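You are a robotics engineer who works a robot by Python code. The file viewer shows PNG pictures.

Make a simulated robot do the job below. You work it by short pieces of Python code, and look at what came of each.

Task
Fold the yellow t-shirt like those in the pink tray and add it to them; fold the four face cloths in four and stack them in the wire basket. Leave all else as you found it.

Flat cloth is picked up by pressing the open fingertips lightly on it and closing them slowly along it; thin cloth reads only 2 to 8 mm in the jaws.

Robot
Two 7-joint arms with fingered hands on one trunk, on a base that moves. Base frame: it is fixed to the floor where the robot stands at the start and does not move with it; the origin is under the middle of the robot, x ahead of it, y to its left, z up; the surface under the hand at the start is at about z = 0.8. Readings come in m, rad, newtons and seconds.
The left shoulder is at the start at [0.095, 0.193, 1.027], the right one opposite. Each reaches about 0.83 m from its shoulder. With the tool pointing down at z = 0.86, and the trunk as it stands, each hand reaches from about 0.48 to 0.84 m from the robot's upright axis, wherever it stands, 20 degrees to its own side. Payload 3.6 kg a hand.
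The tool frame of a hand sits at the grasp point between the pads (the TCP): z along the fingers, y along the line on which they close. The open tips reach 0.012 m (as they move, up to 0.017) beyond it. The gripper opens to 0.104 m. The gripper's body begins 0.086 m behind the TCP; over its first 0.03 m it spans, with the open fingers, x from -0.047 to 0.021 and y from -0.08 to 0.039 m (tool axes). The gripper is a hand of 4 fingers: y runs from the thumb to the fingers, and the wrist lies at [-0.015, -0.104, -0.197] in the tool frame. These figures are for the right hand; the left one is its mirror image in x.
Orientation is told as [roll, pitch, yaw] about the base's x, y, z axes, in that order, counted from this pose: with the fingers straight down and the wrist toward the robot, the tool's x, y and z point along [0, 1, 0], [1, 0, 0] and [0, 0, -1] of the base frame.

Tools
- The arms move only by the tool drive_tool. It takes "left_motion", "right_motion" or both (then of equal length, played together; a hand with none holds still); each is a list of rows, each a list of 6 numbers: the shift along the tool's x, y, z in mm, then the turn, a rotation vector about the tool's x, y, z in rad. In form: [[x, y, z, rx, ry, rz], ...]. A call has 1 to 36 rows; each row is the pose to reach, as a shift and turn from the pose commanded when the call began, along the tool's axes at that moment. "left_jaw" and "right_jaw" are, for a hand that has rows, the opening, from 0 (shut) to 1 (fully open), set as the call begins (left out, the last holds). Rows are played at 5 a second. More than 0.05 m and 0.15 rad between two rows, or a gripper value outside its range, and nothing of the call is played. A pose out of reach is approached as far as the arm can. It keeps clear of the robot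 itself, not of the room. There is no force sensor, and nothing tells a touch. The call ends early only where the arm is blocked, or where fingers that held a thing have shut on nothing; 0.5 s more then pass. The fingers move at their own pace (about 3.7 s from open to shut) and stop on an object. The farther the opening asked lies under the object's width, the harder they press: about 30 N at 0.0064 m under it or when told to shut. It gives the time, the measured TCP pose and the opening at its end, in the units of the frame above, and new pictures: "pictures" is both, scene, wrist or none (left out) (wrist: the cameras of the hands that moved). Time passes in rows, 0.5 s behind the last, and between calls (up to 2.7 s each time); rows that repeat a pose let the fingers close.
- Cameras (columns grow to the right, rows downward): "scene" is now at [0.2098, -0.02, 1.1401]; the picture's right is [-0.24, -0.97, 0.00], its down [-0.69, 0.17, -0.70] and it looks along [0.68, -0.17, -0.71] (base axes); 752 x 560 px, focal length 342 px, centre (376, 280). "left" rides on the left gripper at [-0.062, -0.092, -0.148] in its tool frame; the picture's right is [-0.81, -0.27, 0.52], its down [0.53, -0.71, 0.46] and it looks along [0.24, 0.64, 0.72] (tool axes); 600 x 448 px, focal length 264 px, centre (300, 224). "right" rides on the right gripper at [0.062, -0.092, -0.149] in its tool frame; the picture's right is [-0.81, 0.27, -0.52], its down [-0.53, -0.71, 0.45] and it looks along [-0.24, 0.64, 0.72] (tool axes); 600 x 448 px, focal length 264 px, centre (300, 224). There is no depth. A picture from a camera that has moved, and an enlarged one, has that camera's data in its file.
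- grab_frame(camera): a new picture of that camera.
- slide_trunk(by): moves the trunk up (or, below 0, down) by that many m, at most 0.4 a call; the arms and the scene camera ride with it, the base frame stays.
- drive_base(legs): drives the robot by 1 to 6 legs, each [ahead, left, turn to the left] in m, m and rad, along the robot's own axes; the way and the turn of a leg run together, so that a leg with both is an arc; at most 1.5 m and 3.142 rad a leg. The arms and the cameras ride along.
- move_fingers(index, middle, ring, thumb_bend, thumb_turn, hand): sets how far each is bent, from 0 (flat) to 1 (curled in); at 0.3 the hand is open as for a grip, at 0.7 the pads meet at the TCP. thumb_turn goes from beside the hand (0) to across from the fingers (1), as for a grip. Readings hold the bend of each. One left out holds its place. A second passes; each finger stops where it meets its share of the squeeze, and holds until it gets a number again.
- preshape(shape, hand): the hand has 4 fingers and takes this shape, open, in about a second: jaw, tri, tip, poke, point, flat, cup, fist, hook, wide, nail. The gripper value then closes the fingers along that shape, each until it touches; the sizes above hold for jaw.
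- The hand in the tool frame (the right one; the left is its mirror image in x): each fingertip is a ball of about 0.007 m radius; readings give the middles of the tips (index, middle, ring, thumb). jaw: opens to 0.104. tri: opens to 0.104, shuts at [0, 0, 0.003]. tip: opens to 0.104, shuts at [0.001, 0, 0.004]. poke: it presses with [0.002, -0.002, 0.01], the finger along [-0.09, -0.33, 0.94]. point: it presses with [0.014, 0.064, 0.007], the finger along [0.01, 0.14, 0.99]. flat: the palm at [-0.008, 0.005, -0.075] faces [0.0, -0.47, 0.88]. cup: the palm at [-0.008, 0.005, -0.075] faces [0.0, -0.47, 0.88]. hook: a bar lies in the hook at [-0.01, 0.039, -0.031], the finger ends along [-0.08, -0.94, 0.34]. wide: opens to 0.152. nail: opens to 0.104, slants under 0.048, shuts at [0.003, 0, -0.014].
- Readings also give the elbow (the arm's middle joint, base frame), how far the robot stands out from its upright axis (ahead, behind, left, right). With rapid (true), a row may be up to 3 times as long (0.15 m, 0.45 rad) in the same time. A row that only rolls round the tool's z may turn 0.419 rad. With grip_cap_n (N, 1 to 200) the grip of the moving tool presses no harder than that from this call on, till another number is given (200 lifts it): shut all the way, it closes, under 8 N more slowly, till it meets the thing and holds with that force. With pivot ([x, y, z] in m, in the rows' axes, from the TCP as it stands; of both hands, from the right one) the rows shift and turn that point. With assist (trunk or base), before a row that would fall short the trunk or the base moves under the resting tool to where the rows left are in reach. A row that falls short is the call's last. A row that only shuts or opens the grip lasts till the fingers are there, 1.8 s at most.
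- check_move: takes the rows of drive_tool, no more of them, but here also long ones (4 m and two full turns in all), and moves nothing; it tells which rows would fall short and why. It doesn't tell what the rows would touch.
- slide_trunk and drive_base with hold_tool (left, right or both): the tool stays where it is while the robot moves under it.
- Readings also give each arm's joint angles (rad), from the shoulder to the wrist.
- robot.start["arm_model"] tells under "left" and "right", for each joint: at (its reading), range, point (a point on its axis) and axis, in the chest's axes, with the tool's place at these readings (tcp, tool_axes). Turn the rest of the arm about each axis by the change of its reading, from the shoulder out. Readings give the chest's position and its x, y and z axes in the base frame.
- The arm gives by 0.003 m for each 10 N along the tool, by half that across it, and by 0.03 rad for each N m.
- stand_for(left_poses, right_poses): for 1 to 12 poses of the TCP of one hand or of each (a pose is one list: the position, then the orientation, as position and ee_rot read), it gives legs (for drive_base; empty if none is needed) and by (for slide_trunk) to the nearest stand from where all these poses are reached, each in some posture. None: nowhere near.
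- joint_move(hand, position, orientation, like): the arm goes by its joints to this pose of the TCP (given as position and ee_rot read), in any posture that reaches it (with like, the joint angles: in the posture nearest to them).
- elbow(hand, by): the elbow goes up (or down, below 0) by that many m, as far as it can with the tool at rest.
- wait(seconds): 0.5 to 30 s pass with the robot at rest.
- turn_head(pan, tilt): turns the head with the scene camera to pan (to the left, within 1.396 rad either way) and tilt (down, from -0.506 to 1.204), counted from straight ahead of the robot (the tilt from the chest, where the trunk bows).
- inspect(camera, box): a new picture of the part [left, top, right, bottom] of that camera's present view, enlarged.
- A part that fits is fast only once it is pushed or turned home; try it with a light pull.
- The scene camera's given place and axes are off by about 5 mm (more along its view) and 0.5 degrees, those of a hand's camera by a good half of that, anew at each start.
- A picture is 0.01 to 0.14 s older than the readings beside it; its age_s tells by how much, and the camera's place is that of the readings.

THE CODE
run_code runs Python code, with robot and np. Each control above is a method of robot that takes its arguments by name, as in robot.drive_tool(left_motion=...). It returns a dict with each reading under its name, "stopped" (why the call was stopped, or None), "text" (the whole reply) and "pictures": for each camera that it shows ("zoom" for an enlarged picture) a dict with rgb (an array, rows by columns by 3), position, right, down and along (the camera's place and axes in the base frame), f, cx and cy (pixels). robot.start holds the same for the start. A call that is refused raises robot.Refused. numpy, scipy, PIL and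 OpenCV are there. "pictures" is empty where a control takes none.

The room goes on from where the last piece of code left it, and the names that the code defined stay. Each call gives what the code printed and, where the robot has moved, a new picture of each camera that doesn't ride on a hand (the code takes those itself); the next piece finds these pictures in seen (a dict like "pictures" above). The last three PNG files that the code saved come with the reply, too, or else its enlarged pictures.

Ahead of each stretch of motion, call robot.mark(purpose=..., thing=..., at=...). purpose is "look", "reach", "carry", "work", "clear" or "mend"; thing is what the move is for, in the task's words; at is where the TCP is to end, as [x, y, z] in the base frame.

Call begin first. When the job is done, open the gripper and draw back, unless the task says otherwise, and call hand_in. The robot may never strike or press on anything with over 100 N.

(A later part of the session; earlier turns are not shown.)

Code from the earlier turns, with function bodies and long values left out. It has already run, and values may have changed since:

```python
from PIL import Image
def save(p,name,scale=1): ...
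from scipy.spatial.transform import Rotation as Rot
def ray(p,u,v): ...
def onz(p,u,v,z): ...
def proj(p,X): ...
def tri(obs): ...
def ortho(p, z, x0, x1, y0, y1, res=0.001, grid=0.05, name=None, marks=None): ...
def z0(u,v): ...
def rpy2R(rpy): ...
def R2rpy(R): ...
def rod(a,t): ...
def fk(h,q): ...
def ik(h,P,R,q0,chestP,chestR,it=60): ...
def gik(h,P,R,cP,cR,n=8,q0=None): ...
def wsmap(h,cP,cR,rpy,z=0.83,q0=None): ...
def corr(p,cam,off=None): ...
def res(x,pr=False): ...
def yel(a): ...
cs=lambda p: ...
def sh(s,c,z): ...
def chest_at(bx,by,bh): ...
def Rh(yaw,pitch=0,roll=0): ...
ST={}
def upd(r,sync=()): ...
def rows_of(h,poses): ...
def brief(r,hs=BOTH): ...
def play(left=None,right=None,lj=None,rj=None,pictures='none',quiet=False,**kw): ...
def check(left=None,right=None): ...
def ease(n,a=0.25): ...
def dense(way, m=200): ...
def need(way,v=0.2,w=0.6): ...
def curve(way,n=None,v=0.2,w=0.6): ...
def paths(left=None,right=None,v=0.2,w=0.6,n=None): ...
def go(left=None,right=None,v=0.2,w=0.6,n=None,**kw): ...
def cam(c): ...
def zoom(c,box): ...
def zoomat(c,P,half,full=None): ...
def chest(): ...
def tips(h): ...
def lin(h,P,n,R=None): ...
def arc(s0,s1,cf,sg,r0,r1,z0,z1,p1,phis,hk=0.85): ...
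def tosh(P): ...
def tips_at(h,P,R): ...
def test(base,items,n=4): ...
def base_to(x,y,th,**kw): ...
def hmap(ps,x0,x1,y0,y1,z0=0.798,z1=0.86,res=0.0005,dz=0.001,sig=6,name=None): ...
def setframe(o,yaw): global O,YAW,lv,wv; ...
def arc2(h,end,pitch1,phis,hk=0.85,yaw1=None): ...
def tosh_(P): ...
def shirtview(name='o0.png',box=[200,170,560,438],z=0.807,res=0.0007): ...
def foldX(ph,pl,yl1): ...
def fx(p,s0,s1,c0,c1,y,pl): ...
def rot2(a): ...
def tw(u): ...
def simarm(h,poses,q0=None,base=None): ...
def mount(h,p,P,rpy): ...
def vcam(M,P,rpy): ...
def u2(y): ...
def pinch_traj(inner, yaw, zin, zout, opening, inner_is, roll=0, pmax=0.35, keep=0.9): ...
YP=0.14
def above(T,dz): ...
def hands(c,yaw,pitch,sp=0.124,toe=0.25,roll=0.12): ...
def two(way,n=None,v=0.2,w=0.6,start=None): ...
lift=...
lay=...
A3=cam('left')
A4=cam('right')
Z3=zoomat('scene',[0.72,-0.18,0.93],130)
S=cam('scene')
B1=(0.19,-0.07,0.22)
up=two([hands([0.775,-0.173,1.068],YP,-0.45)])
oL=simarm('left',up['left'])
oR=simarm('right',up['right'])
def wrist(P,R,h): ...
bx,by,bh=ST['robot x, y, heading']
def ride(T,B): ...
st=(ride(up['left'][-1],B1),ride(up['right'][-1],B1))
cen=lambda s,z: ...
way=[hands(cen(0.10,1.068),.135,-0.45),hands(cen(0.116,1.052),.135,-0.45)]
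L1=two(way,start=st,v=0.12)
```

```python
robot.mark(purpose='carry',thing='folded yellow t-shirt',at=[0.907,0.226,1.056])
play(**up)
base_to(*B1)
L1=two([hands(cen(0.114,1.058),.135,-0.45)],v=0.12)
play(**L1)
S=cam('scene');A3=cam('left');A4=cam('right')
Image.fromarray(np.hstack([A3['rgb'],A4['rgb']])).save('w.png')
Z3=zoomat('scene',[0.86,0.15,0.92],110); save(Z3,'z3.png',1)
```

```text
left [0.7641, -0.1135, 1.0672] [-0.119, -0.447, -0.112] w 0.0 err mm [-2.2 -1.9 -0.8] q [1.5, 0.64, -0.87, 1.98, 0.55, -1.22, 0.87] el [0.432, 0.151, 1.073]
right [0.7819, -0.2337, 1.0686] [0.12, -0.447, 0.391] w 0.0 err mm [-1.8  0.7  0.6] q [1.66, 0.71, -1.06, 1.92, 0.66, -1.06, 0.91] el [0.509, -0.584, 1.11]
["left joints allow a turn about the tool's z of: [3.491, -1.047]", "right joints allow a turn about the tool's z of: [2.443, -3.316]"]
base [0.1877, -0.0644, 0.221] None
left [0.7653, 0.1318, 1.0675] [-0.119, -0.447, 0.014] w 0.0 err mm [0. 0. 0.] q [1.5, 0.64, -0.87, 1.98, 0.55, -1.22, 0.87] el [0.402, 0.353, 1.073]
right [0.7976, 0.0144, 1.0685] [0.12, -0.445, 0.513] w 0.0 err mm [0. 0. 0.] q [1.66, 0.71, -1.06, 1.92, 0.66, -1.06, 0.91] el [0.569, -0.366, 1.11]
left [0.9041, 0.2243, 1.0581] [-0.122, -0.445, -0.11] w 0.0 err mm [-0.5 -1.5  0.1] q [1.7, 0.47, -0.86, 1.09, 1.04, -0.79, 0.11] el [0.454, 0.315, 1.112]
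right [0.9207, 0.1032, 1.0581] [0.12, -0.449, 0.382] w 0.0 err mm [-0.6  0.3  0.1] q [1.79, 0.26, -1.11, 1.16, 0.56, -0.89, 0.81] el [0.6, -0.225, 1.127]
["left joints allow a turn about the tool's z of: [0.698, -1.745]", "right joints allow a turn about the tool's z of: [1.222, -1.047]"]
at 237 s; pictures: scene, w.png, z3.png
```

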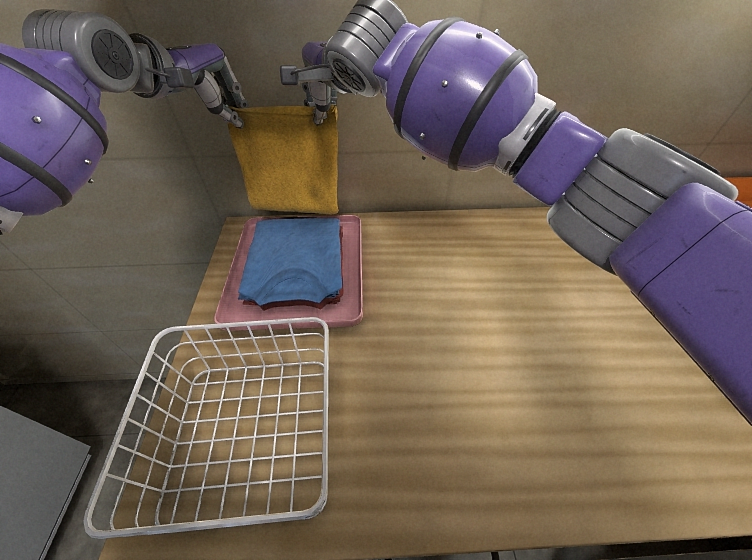

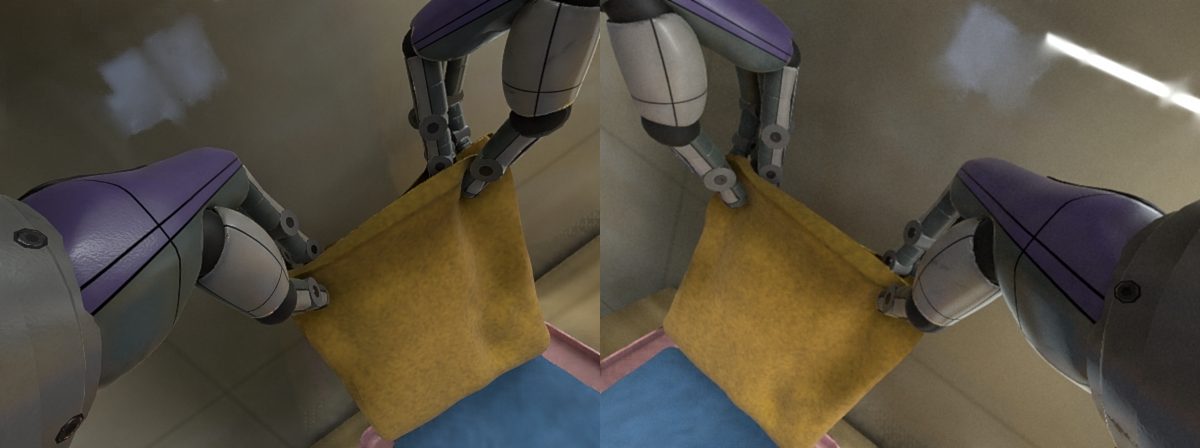

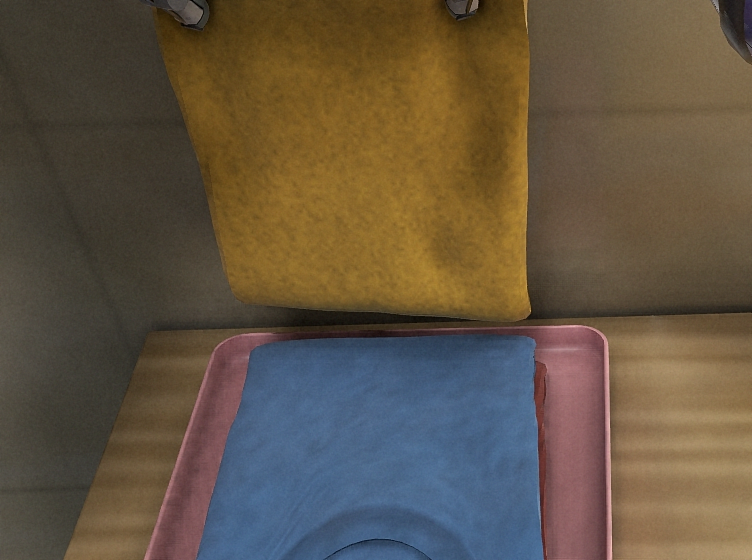

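```python
print(tri([(Z3,238,301),(A3,392,441),(A4,65,333)]))
print(tri([(Z3,526,318),(A3,549,346),(A4,205,448)]))
for u,v in[(252,346),(535,338)]: print(onz(Z3,u,v,0.84).round(3))
for u,v in[(238,301),(260,306),(325,304),(341,289)]: print(onz(S,u,v,0.84).round(3))
for u,v in[(160,328),(240,323),(322,319),(328,335),(322,505),(88,530)]: print('basket',onz(S,u,v,0.91).round(3))
```

```text
(array([0.8781489 , 0.23926256, 0.88870037]), [0.0009, 0.0008, 0.0001])
(array([0.89827614, 0.08040113, 0.87092385]), [0.0011, 0.0048, 0.0058])
[0.896 0.251 0.84 ]
[0.916 0.08  0.84 ]
[0.691 0.22  0.84 ]
[0.683 0.18  0.84 ]
[0.695 0.073 0.84 ]
[0.729 0.051 0.84 ]
basket [0.589 0.27  0.91 ]
basket [0.604 0.166 0.91 ]
basket [0.619 0.056 0.91 ]
basket [0.594 0.044 0.91 ]
basket [0.407 0.019 0.91 ]
basket [0.372 0.231 0.91 ]
at 237 s; pictures: none, as the robot has not moved
```

```python
cen=lambda s,z:[0.7995+s*np.cos(.135),0.153+s*np.sin(.135),z]
way=[hands(cen(0.119,1.025),.135,-0.45),hands(cen(0.102,1.005),.135,-0.45),hands(cen(0.05,0.983),.135,-0.42),hands(cen(0.0,0.946),.135,-0.38),hands(cen(-0.04,0.906),.135,-0.33),hands(cen(-0.064,0.874),.135,-0.3)]
L2=two(way,v=0.1)
t=check(**L2)
if 'short' not in t:
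    robot.mark(purpose='carry',thing='folded yellow t-shirt',at=L2['left'][-1][0].round(3).tolist())
    play(**L2)
    A3=cam('left');A4=cam('right')
    Image.fromarray(np.hstack([A3['rgb'],A4['rgb']])).save('w.png')
    Z3=zoomat('scene',[0.8,0.15,0.87],110); save(Z3,'z3.png',1)
```

```text
check: every row is in reach
left fingertips at the last pose, as now bent (base frame): [[0.728, 0.193, 0.872], [0.733, 0.216, 0.869], [0.732, 0.233, 0.871], [0.713, 0.205, 0.866]]
right fingertips at the last pose, as now bent (base frame): [[0.739, 0.092, 0.872], [0.75, 0.073, 0.869], [0.756, 0.058, 0.871], [0.732, 0.078, 0.867]]
left [0.7278, 0.2051, 0.8747] [-0.12, -0.305, -0.114] w 0.0 err mm [ 0.1 -0.7  0.7] q [1.13, 0.83, -0.87, 1.79, 0.67, -0.73, 0.56] el [0.311, 0.381, 1.024]
right [0.7438, 0.0838, 0.8747] [0.12, -0.302, 0.382] w 0.0 err mm [-0.6  0.8  0.7] q [1.34, 0.43, -1.22, 1.77, 0.17, -1.14, 1.18] el [0.5431, -0.291, 1.008]
["left joints allow a turn about the tool's z of: [0.349, -1.92]", "right joints allow a turn about the tool's z of: [1.92, -0.873]"]
at 242 s; pictures: scene, w.png, z3.png
```

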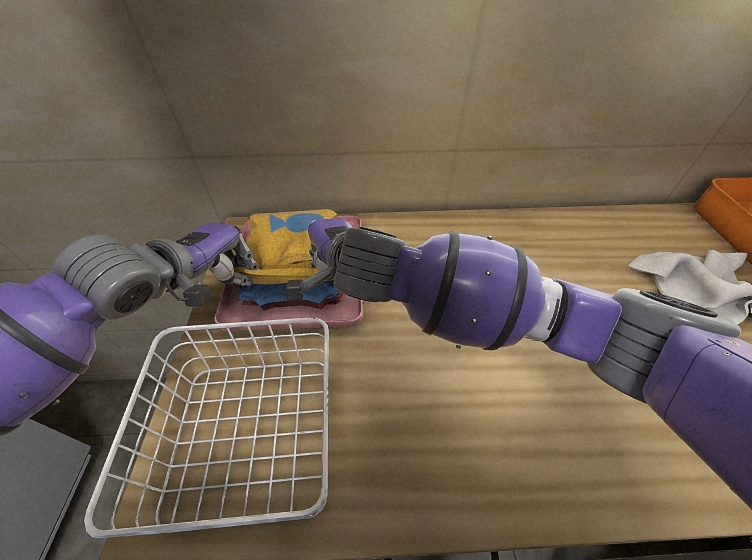

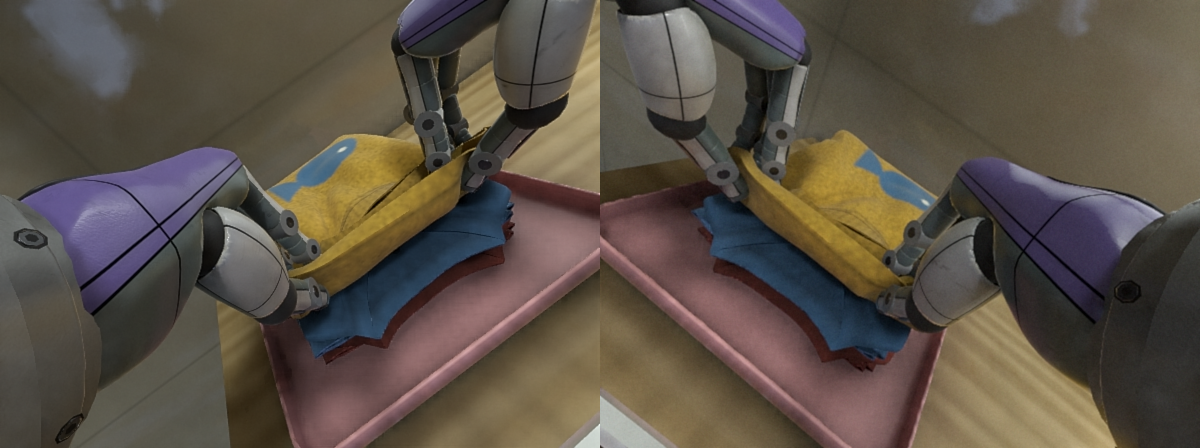

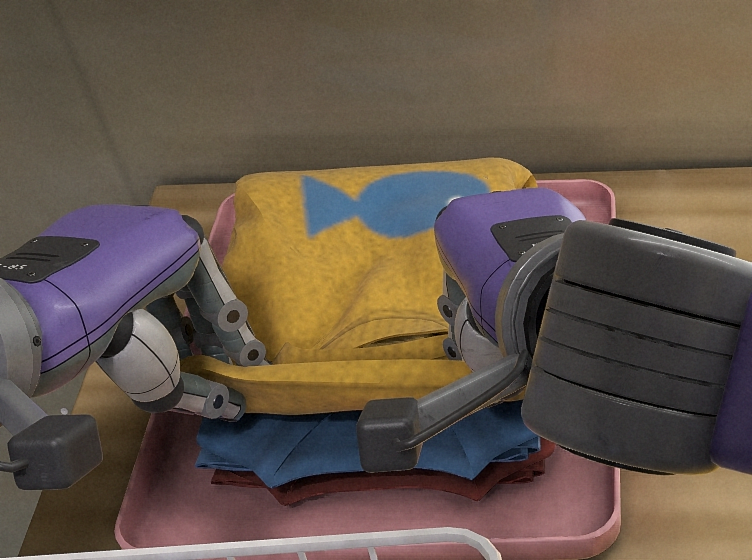

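```python
print('fish eye',tri([(Z3,455,199),(A3,341,149),(A4,326,199)]))
print('fish tail',tri([(Z3,302,176),(A3,268,191),(A4,270,150)]))
print('fish tail2',tri([(Z3,307,238),(A3,287,199),(A4,254,165)]))
print('FL',tri([(Z3,239,178),(A4,243,131)]))
print('FR',tri([(Z3,528,170),(A3,352,134)]))
Zh,cf=hmap([A3,A4,Z3],0.66,0.94,0.02,0.28,z0=0.82,z1=0.92,name='h.png')
```

```text
fish eye (array([0.85465033, 0.11683796, 0.88317507]), [0.0007, 0.0009, 0.0012])
fish tail (array([0.86993883, 0.20625308, 0.88131238]), [0.0008, 0.0007, 0.0002])
fish tail2 (array([0.81944334, 0.18974935, 0.88182364]), [0.0005, 0.0021, 0.0017])
FL (array([0.86505658, 0.24314722, 0.88139127]), [0.0015, 0.0015])
FR (array([0.90197833, 0.0847143 , 0.86971067]), [0.0016, 0.0016])
at 242 s; pictures: h.png
```

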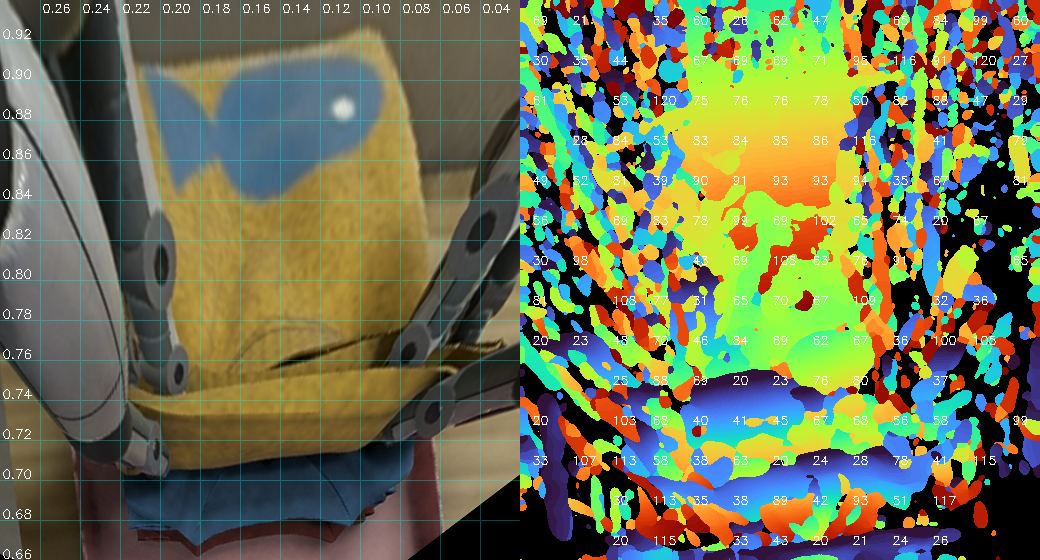

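```python
rel=[hands(cen(s,z),.135,p) for s,z,p in[(-0.064,0.874,-0.3),(-0.065,0.875,-0.29),(-0.068,0.876,-0.27),(-0.073,0.877,-0.24),(-0.080,0.878,-0.2),(-0.088,0.879,-0.16),(-0.097,0.880,-0.12),(-0.106,0.881,-0.08)]]
RL=dict(left=[a for a,b in rel],right=[b for a,b in rel])
t=check(**RL)
if 'short' not in t:
    robot.mark(purpose='clear',thing='folded yellow t-shirt',at=RL['left'][-1][0].round(3).tolist())
    play(**RL,lj=0.33,rj=0.33)
    A3=cam('left');A4=cam('right')
    Image.fromarray(np.hstack([A3['rgb'],A4['rgb']])).save('w.png')
    Z3=zoomat('scene',[0.76,0.15,0.87],100); save(Z3,'z3.png',1)
```

```text
check: every row is in reach
left fingertips at the last pose, as now bent (base frame): [[0.686, 0.188, 0.879], [0.69, 0.21, 0.875], [0.69, 0.228, 0.878], [0.67, 0.2, 0.876]]
right fingertips at the last pose, as now bent (base frame): [[0.697, 0.086, 0.879], [0.707, 0.067, 0.876], [0.713, 0.052, 0.878], [0.689, 0.072, 0.877]]
left [0.6858, 0.2004, 0.8815] [-0.117, -0.08, -0.112] w 0.0238 err mm [-0.3  0.2  0.5] q [1.21, 0.87, -0.9, 1.89, 0.83, -1.01, 0.57] el [0.318, 0.39, 1.042]
right [0.7025, 0.0776, 0.8815] [0.122, -0.084, 0.386] w 0.0343 err mm [-0.3  0.3  0.5] q [1.4, 0.42, -1.21, 1.84, 0.43, -1.33, 1.14] el [0.555, -0.285, 1.023]
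["left joints allow a turn about the tool's z of: [3.142, -2.618]", "right joints allow a turn about the tool's z of: [2.618, -2.793]"]
at 245 s; pictures: scene, w.png, z3.png
```

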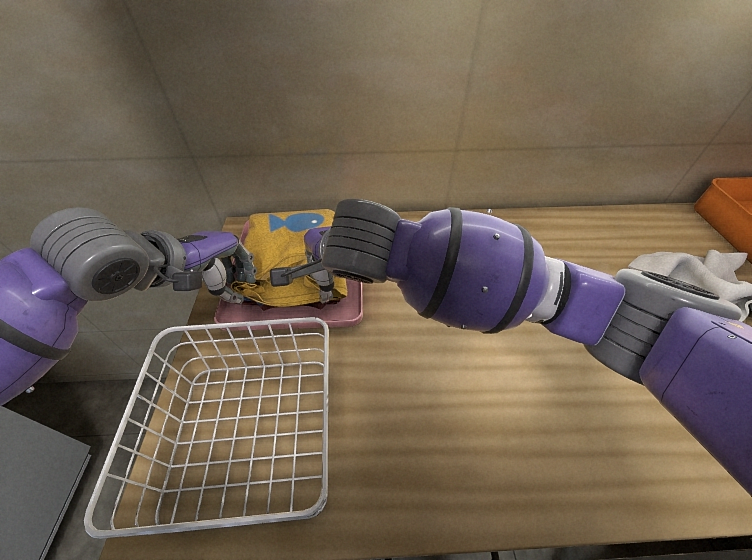

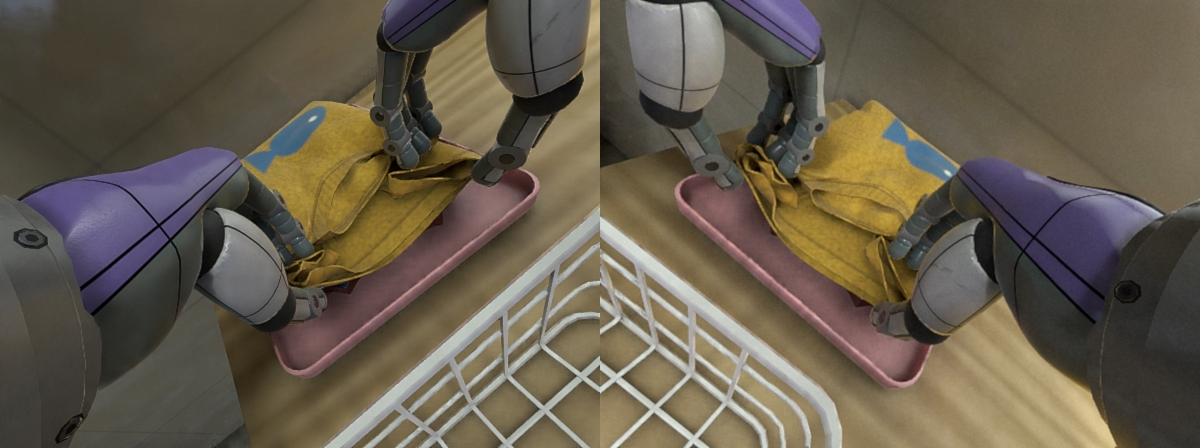

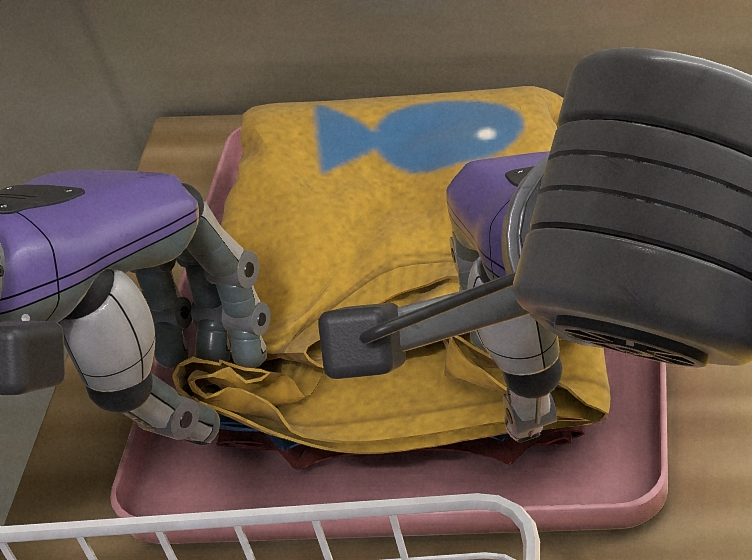

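```python
W=two([hands(cen(-0.118,0.884),.135,0.05),hands(cen(-0.130,0.892),.135,0.18),hands(cen(-0.135,0.93),.135,0.18),hands(cen(-0.12,1.0),.135,0.0,sp=0.2)],v=0.08)
t=check(**W)
if 'short' not in t:
    robot.mark(purpose='clear',thing='folded yellow t-shirt',at=W['left'][-1][0].round(3).tolist())
    play(**W)
    A3=cam('left');A4=cam('right')
    Image.fromarray(np.hstack([A3['rgb'],A4['rgb']])).save('w.png')
    Z3=zoomat('scene',[0.78,0.15,0.87],90); save(Z3,'z3.png',1)
```

```text
check: every row is in reach
left fingertips at the last pose, as now bent (base frame): [[0.686, 0.227, 0.997], [0.687, 0.244, 0.996], [0.684, 0.261, 0.997], [0.649, 0.238, 0.998]]
right fingertips at the last pose, as now bent (base frame): [[0.714, 0.053, 0.997], [0.721, 0.037, 0.995], [0.727, 0.022, 0.996], [0.67, 0.029, 0.997]]
left [0.6668, 0.2357, 1.0003] [-0.12, -0.002, -0.117] w 0.0347 err mm [-0.3 -0.2  0.3] q [1.44, 0.96, -0.79, 1.93, 1.16, -1.31, 0.49] el [0.325, 0.412, 1.097]
right [0.6938, 0.0375, 0.9998] [0.12, 0.003, 0.384] w 0.0343 err mm [-0.3 -0.3 -0.2] q [1.59, 0.48, -1.03, 1.98, 0.77, -1.61, 1.08] el [0.58, -0.301, 1.079]
["left joints allow a turn about the tool's z of: [2.967, -2.967]", "right joints allow a turn about the tool's z of: [2.443, -3.491]"]
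at 248 s; pictures: scene, w.png, z3.png
```

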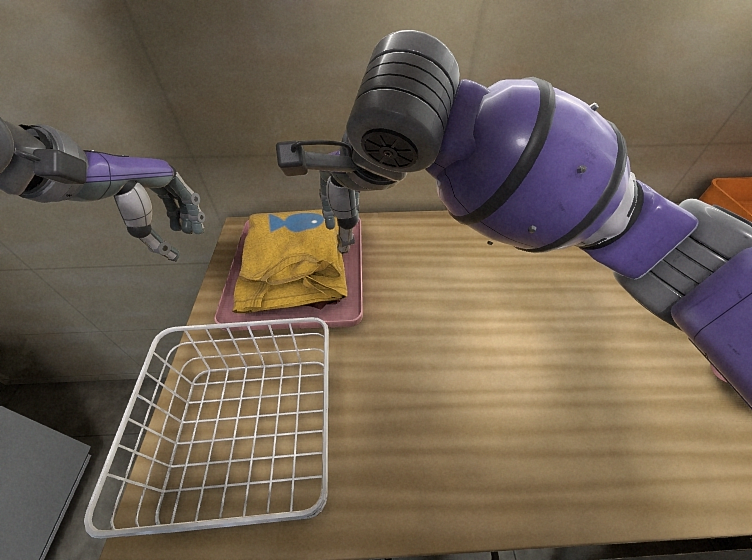

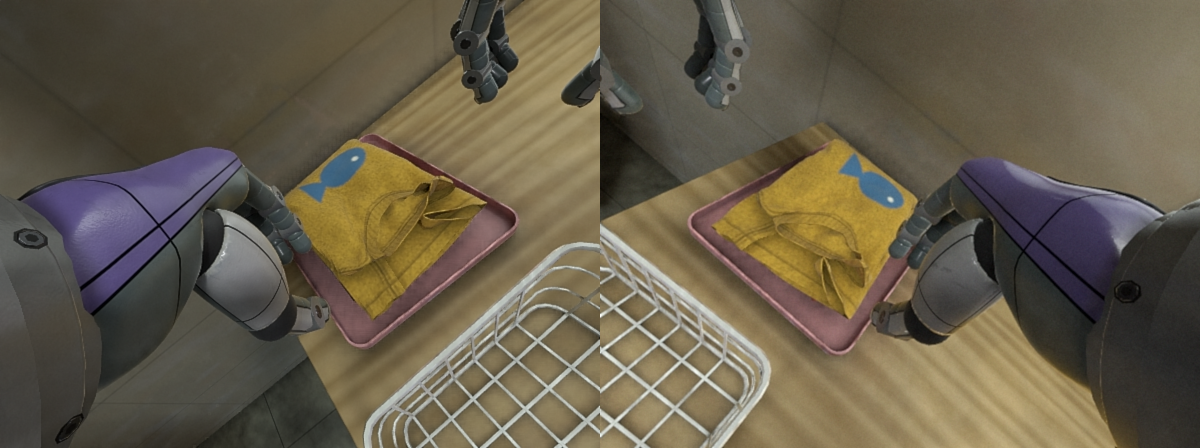

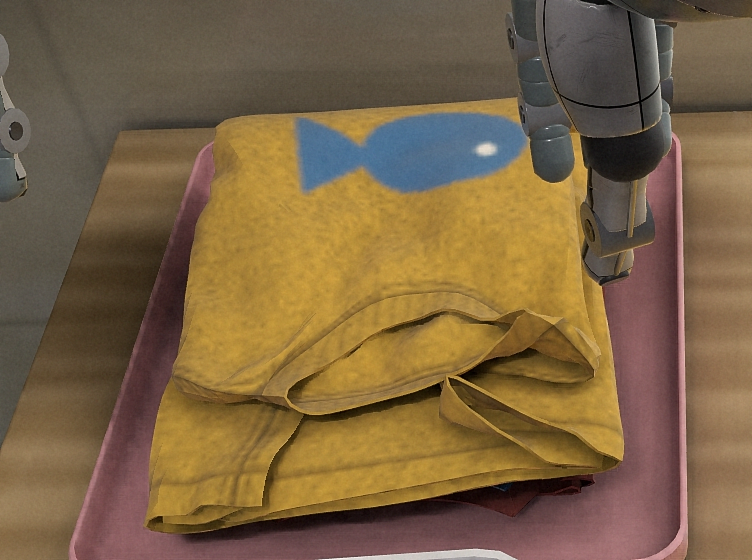

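```python
Z1=zoomat('left',[0.78,0.15,0.865],125);Z2=zoomat('right',[0.78,0.15,0.865],125)
Image.fromarray(np.hstack([Z1['rgb'],Z2['rgb']])).save('w.png')
Zh,cf=hmap([Z2,Z1,Z3],0.64,0.94,0.02,0.28,z0=0.82,z1=0.91,name='h.png')
```

```text
at 248 s; pictures: w.png, h.png
```

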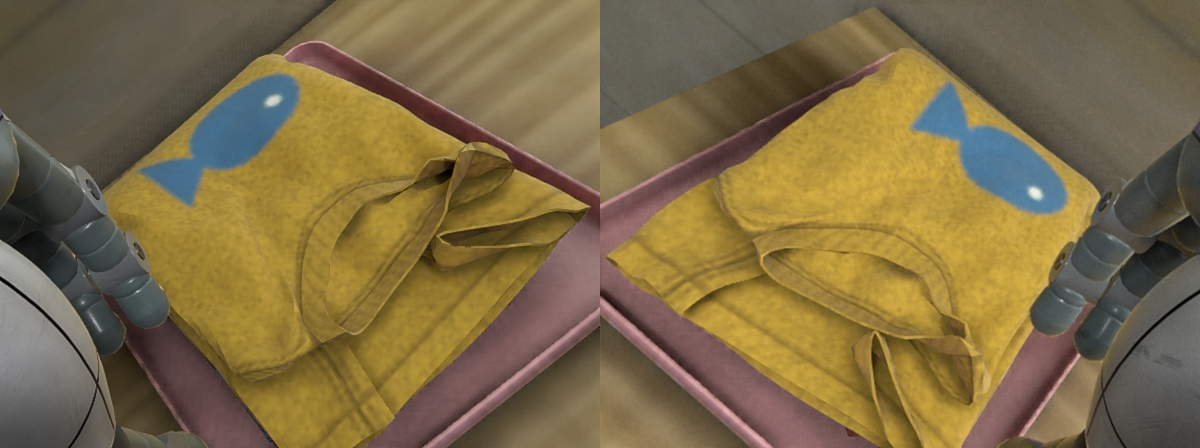

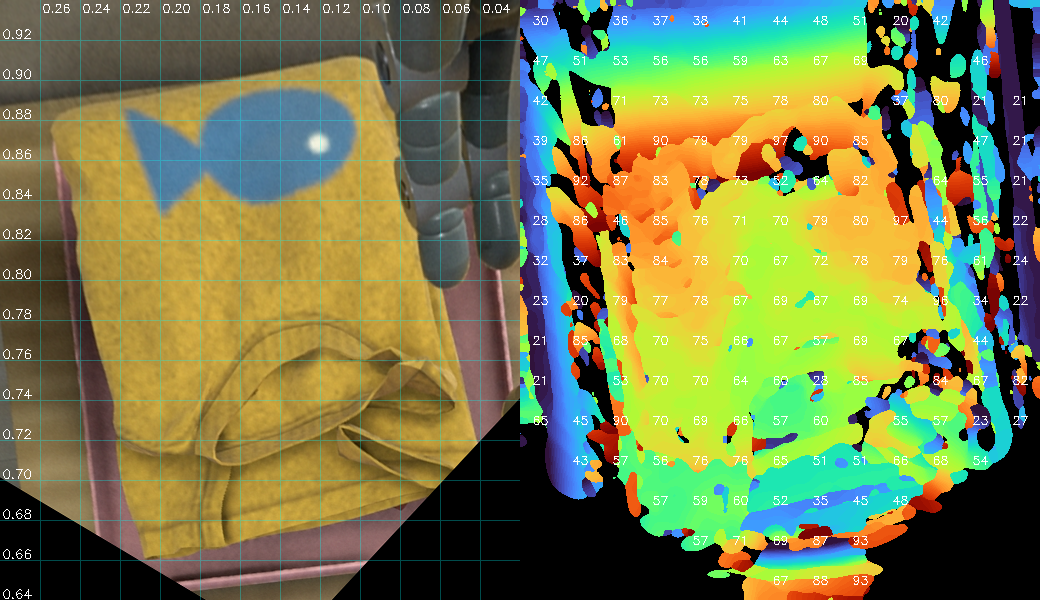

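```python
Y1=zoomat('left',[0.715,0.135,0.865],85);Y2=zoomat('right',[0.715,0.145,0.865],85);Y3=zoomat('scene',[0.715,0.135,0.865],65)
save(Y1,'y1.png',1.6);save(Y2,'y2.png',1.6);save(Y3,'y3.png',1.3)
print(Y1['rgb'].shape,Y3['rgb'].shape)
```

```text
(448, 600, 3) (560, 752, 3)
at 248 s; pictures: y1.png, y2.png, y3.png
```

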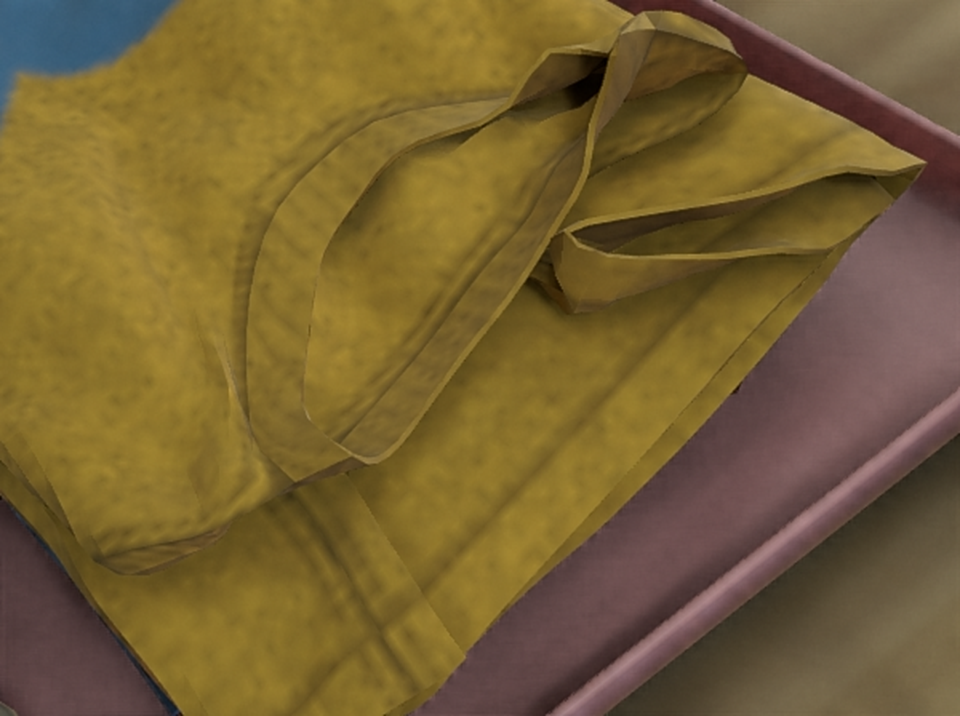

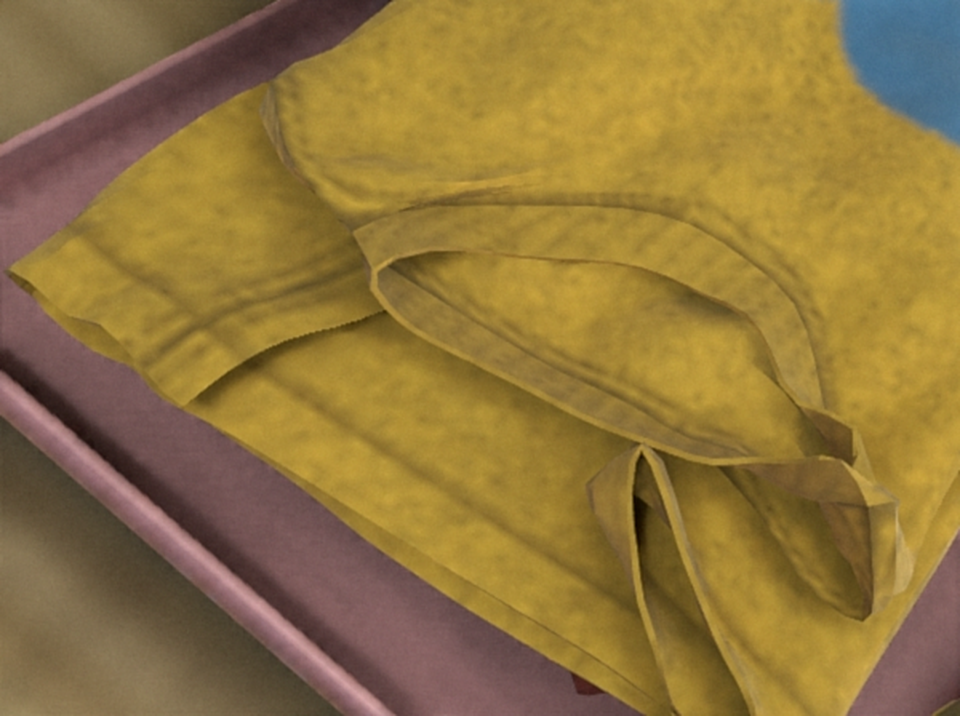

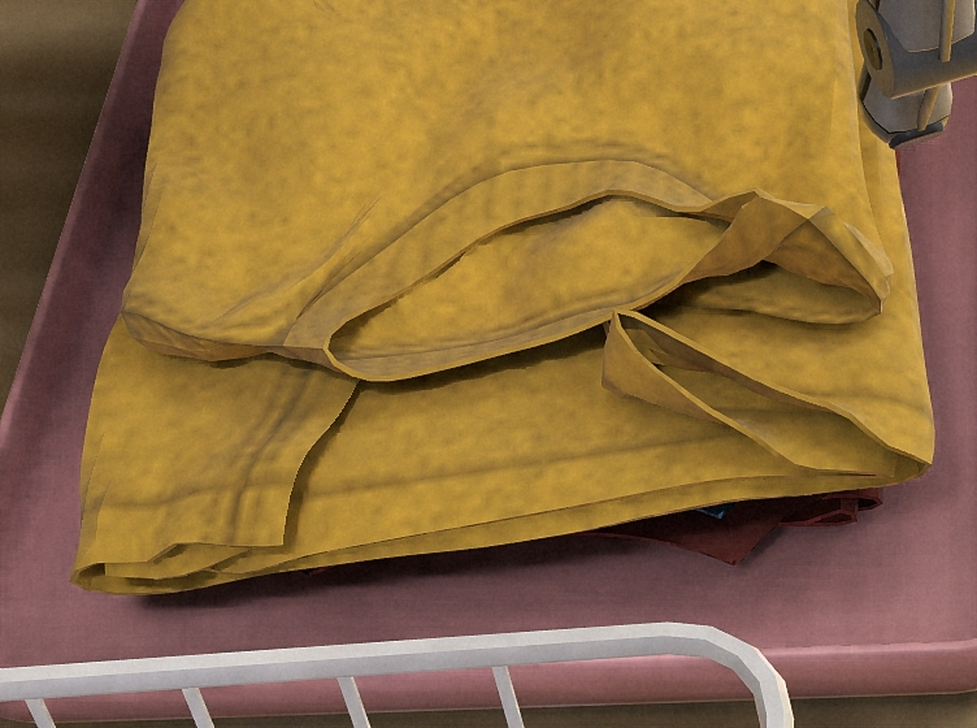

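```python
def T3(a,b,c):
    L=[]
    if a:L.append((Y1,a[0]/1.6,a[1]/1.6))
    if b:L.append((Y2,b[0]/1.6,b[1]/1.6))
    if c:L.append((Y3,c[0]/1.3,c[1]/1.3))
    P,e=tri(L);return P.round(4),e
print('L shoulder',T3((92,556),(270,82),(123,312)))
print('L neck base',T3((296,484),(353,232),(275,348)))
print('L neck top',T3((340,447),(374,272),(325,350)))
print('L flap corner',T3((466,655),(186,406),(284,545)))
print('L hem corner',T3(None,(8,272),(76,568)))
print('R flap tip',T3((566,231),(643,444),(616,311)))
print('R flap base',T3((575,313),(588,483),(603,382)))
print('R hem corner',T3((925,163),None,(933,463)))
print('R neck top',T3((640,14),(874,490),(815,208)))
print('R neck',T3((553,50),(815,408),(752,191)))
print('R shoulder',T3((745,72),(865,617),(881,312)))
print('front neck',T3((400,155),(690,287),(610,191)))
```

```text
L shoulder (array([0.7237, 0.2219, 0.8665]), [0.0012, 0.0014, 0.0008])
L neck base (array([0.7104, 0.1799, 0.8732]), [0.0001, 0.0005, 0.0006])
L neck top (array([0.7088, 0.1687, 0.8757]), [0.0017, 0.0016, 0.0004])
L flap corner (array([0.6711, 0.1721, 0.8549]), [0.0002, 0.0004, 0.0004])
L hem corner (array([0.6638, 0.2154, 0.8524]), [0.0, 0.0])
R flap tip (array([0.723 , 0.1077, 0.8769]), [0.0001, 0.0005, 0.0006])
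R flap base (array([0.7166, 0.1122, 0.8591]), [0.0007, 0.0004, 0.0009])
R hem corner (array([0.7086, 0.0374, 0.8473]), [0.0005, 0.0005])
R neck top (array([0.7497, 0.0682, 0.8851]), [0.0009, 0.002, 0.0017])
R neck (array([0.753 , 0.0859, 0.886 ]), [0.0012, 0.0051, 0.0047])
R shoulder (array([0.7394, 0.0527, 0.8625]), [0.0001, 0.0006, 0.0006])
front neck (array([0.7541, 0.1216, 0.8824]), [0.0016, 0.0071, 0.0072])
at 248 s; pictures: none, as the robot has not moved
```

```python
TL=pinch_traj([0.694,0.196],-0.08,0.8660,0.8722,0.33,'thumb',roll=-0.14)
RR=Rh(0.3,-0.1,0.2); PR=np.array([0.746,0.067,0.8775]); TR=[(PR,RR)]*len(TL)
def campos(h,T): return T[0]+T[1]@np.array([-0.062 if h=='left' else 0.062,-0.092,-0.148])
a,b=hands(cen(0,0.9),.135,0); print('ref cam sep',np.linalg.norm(campos('left',a)-campos('right',b)))
print('now',np.linalg.norm(campos('left',TL[0])-campos('right',TR[0])),np.linalg.norm(campos('left',TL[-1])-campos('right',TR[0])))
print(tips_at('left',*TL[0]).round(4),TL[-1][0],R2rpy(TL[-1][1]))
pp=paths(left=[above(TL[0],0.04),TL[0]],right=[above(TR[0],0.04),TR[0]],v=0.15)
t=check(left=pp['left']+TL,right=pp['right']+TR)
print([el.round(3) for q,e,el in simarm('right',pp['right']+TR)][-1])
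if 'short' not in t:
    robot.mark(purpose='reach',thing='shoulders of the yellow t-shirt',at=TL[0][0].round(3).tolist())
    play(**pp,lj=0.33,rj=0.25)
    A3=zoom('left',[230,90,560,340]);A4=zoom('right',[40,90,370,340])
    Image.fromarray(np.hstack([A3['rgb'],A4['rgb']])).save('w.png')
    Z3=zoomat('scene',[0.72,0.135,0.87],70); save(Z3,'z3.png',1)
```

```text
ref cam sep 0.08457442648804071
now 0.10289902272631965 0.13164524267301086
[[0.7411 0.1864 0.8734]
 [0.7423 0.2031 0.872 ]
 [0.7442 0.2186 0.8723]
 [0.6926 0.1962 0.8664]] [0.70179309 0.19589319 0.87218486] [-0.14 -0.35 -0.08]
check: every row is in reach
left fingertips at the last pose, as now bent (base frame): [[0.726, 0.188, 0.878], [0.727, 0.205, 0.877], [0.729, 0.221, 0.878], [0.679, 0.197, 0.861]]
right fingertips at the last pose, as now bent (base frame): [[0.767, 0.081, 0.877], [0.773, 0.065, 0.874], [0.778, 0.049, 0.874], [0.722, 0.06, 0.872]]
[ 0.551 -0.292  1.019]
left [0.7172, 0.1942, 0.8732] [-0.14, -0.127, -0.086] w 0.0347 err mm [-0.3 -0.4  0.5] q [1.23, 0.79, -0.91, 1.78, 0.79, -0.95, 0.57] el [0.335, 0.376, 1.031]
right [0.7456, 0.0671, 0.8773] [0.201, -0.099, 0.3] w 0.0261 err mm [-0.4  0.1 -0.2] q [1.38, 0.44, -1.14, 1.73, 0.44, -1.22, 1.13] el [0.551, -0.293, 1.019]
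["left joints allow a turn about the tool's z of: [2.269, -2.793]", "right joints allow a turn about the tool's z of: [2.269, -2.269]"]
at 250 s; pictures: scene, w.png, z3.png
```

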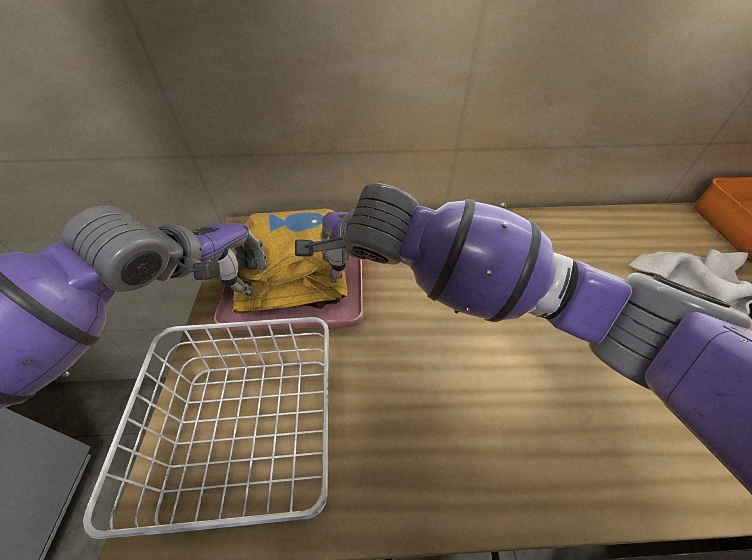

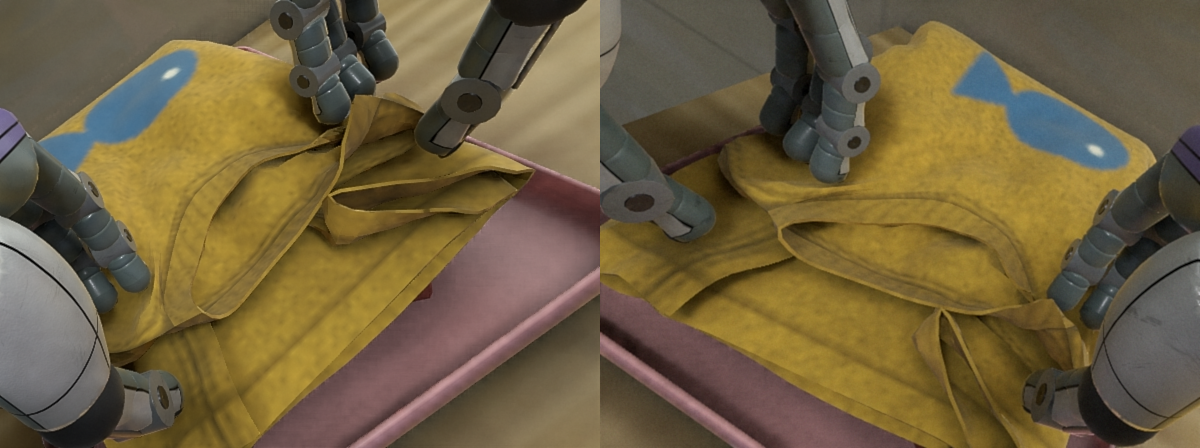

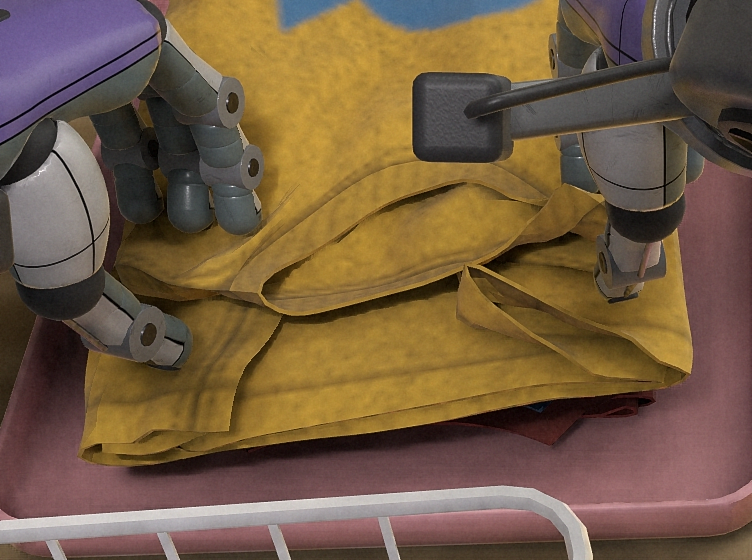

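```python
TL=pinch_traj([0.694,0.196],-0.08,0.8655,0.8700,0.33,'thumb',roll=-0.14)
TR=[(PR-min(k,4)*0.0022*np.r_[u2(0.3),0],RR) for k in range(len(TL))]
robot.mark(purpose='work',thing='shoulders of the yellow t-shirt',at=TL[-1][0].round(3).tolist())
play(left=TL+[TL[-1]]*2,right=TR+[TR[-1]]*2,lj=0,rj=0,grip_cap_n=6)
A3=zoom('left',[230,90,560,340]);A4=zoom('right',[40,90,370,340])
Image.fromarray(np.hstack([A3['rgb'],A4['rgb']])).save('w.png')
Z3=zoomat('scene',[0.72,0.135,0.87],70); save(Z3,'z3.png',1)
```

```text
left [0.7018, 0.1956, 0.8713] [-0.141, -0.284, -0.077] w 0.0 err mm [-0.4 -0.3  0. ] q [1.06, 0.87, -0.85, 1.91, 0.6, -0.78, 0.68] el [0.295, 0.385, 1.02]
right [0.7372, 0.0647, 0.8776] [0.201, -0.099, 0.3] w 0.0 err mm [-0.4  0.3  0.1] q [1.36, 0.45, -1.14, 1.77, 0.43, -1.24, 1.15] el [0.549, -0.297, 1.017]
["left joints allow a turn about the tool's z of: [0.349, -1.745]", "right joints allow a turn about the tool's z of: [2.269, -2.443]"]
at 253 s; pictures: scene, w.png, z3.png
```

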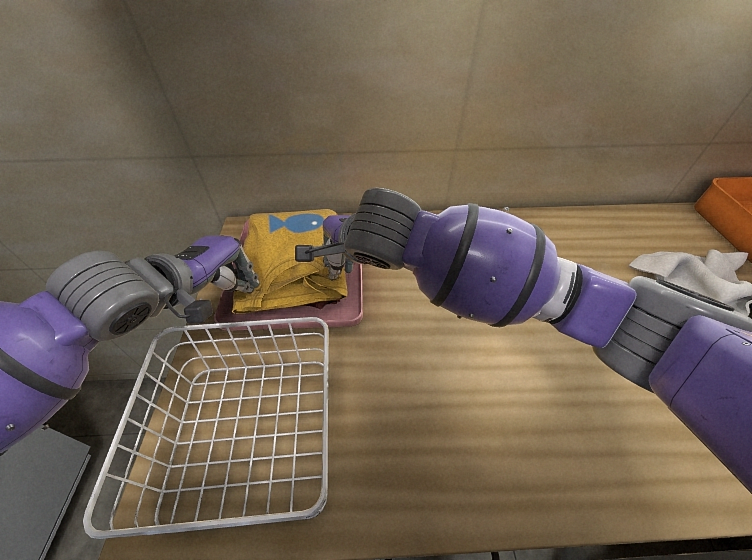

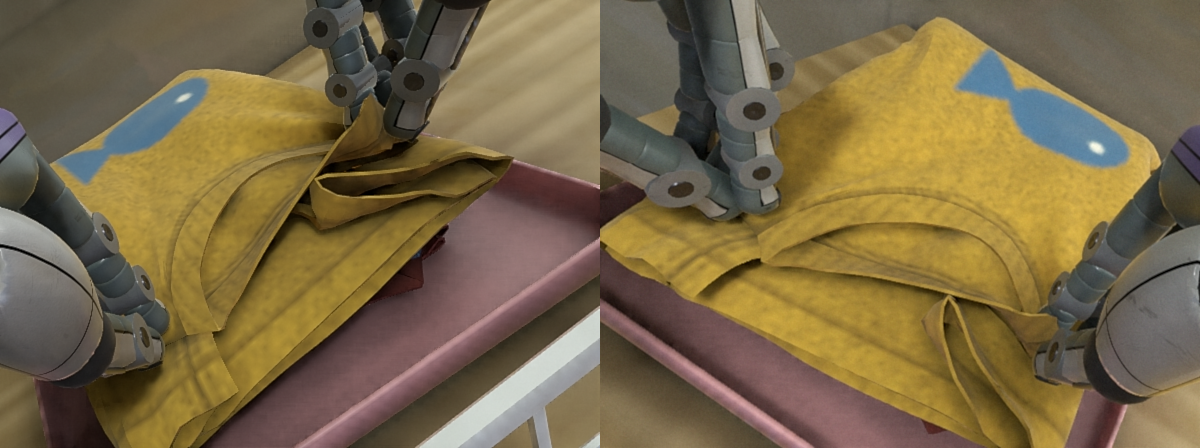

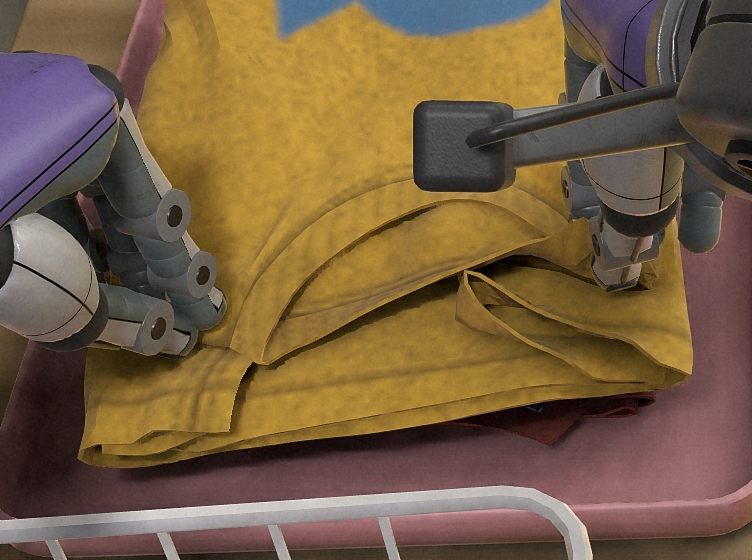

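```python
n=8
PL=lin('left',[0.677,0.1905,0.8690],n,Rh(-0.08,0.05,-0.14))
PRr=lin('right',[0.704,0.058,0.873],n,Rh(0.3,-0.15,0.2))
for P,R in PL[::2]+PL[-1:]: print(tips_at('left',P,R).round(4).tolist())
robot.mark(purpose='work',thing='shoulders of the yellow t-shirt',at=[0.677,0.19,0.869])
play(left=PL,right=PRr)
A3=zoom('left',[230,90,560,340]);A4=zoom('right',[40,90,370,340])
Image.fromarray(np.hstack([A3['rgb'],A4['rgb']])).save('w.png')
Z3=zoomat('scene',[0.75,0.135,0.87],90); save(Z3,'z3.png',1)
```

```text
[[0.7019, 0.188, 0.8683], [0.7024, 0.2056, 0.8666], [0.7023, 0.2217, 0.8675], [0.6952, 0.1959, 0.8652]]
[[0.6954, 0.1867, 0.8674], [0.6957, 0.2043, 0.8659], [0.6957, 0.2204, 0.8668], [0.6884, 0.1946, 0.8649]]
[[0.6888, 0.1853, 0.8666], [0.6891, 0.203, 0.8651], [0.6891, 0.219, 0.8662], [0.6817, 0.1933, 0.8648]]
[[0.6823, 0.184, 0.8658], [0.6824, 0.2017, 0.8644], [0.6825, 0.2177, 0.8656], [0.675, 0.192, 0.8646]]
[[0.679, 0.1834, 0.8654], [0.679, 0.201, 0.8641], [0.6791, 0.2171, 0.8653], [0.6716, 0.1914, 0.8646]]
left [0.6769, 0.1901, 0.8696] [-0.136, 0.049, -0.082] w 0.0 err mm [-0.1 -0.4  0.6] q [1.25, 0.81, -0.92, 1.84, 0.88, -1.14, 0.6] el [0.334, 0.38, 1.038]
right [0.7039, 0.0583, 0.8736] [0.199, -0.152, 0.3] w 0.0 err mm [-0.1  0.3  0.6] q [1.3, 0.49, -1.17, 1.92, 0.31, -1.28, 1.24] el [0.537, -0.313, 1.005]
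["left joints allow a turn about the tool's z of: [2.443, -2.793]", "right joints allow a turn about the tool's z of: [1.047, -1.047]"]
at 255 s; pictures: scene, w.png, z3.png
```

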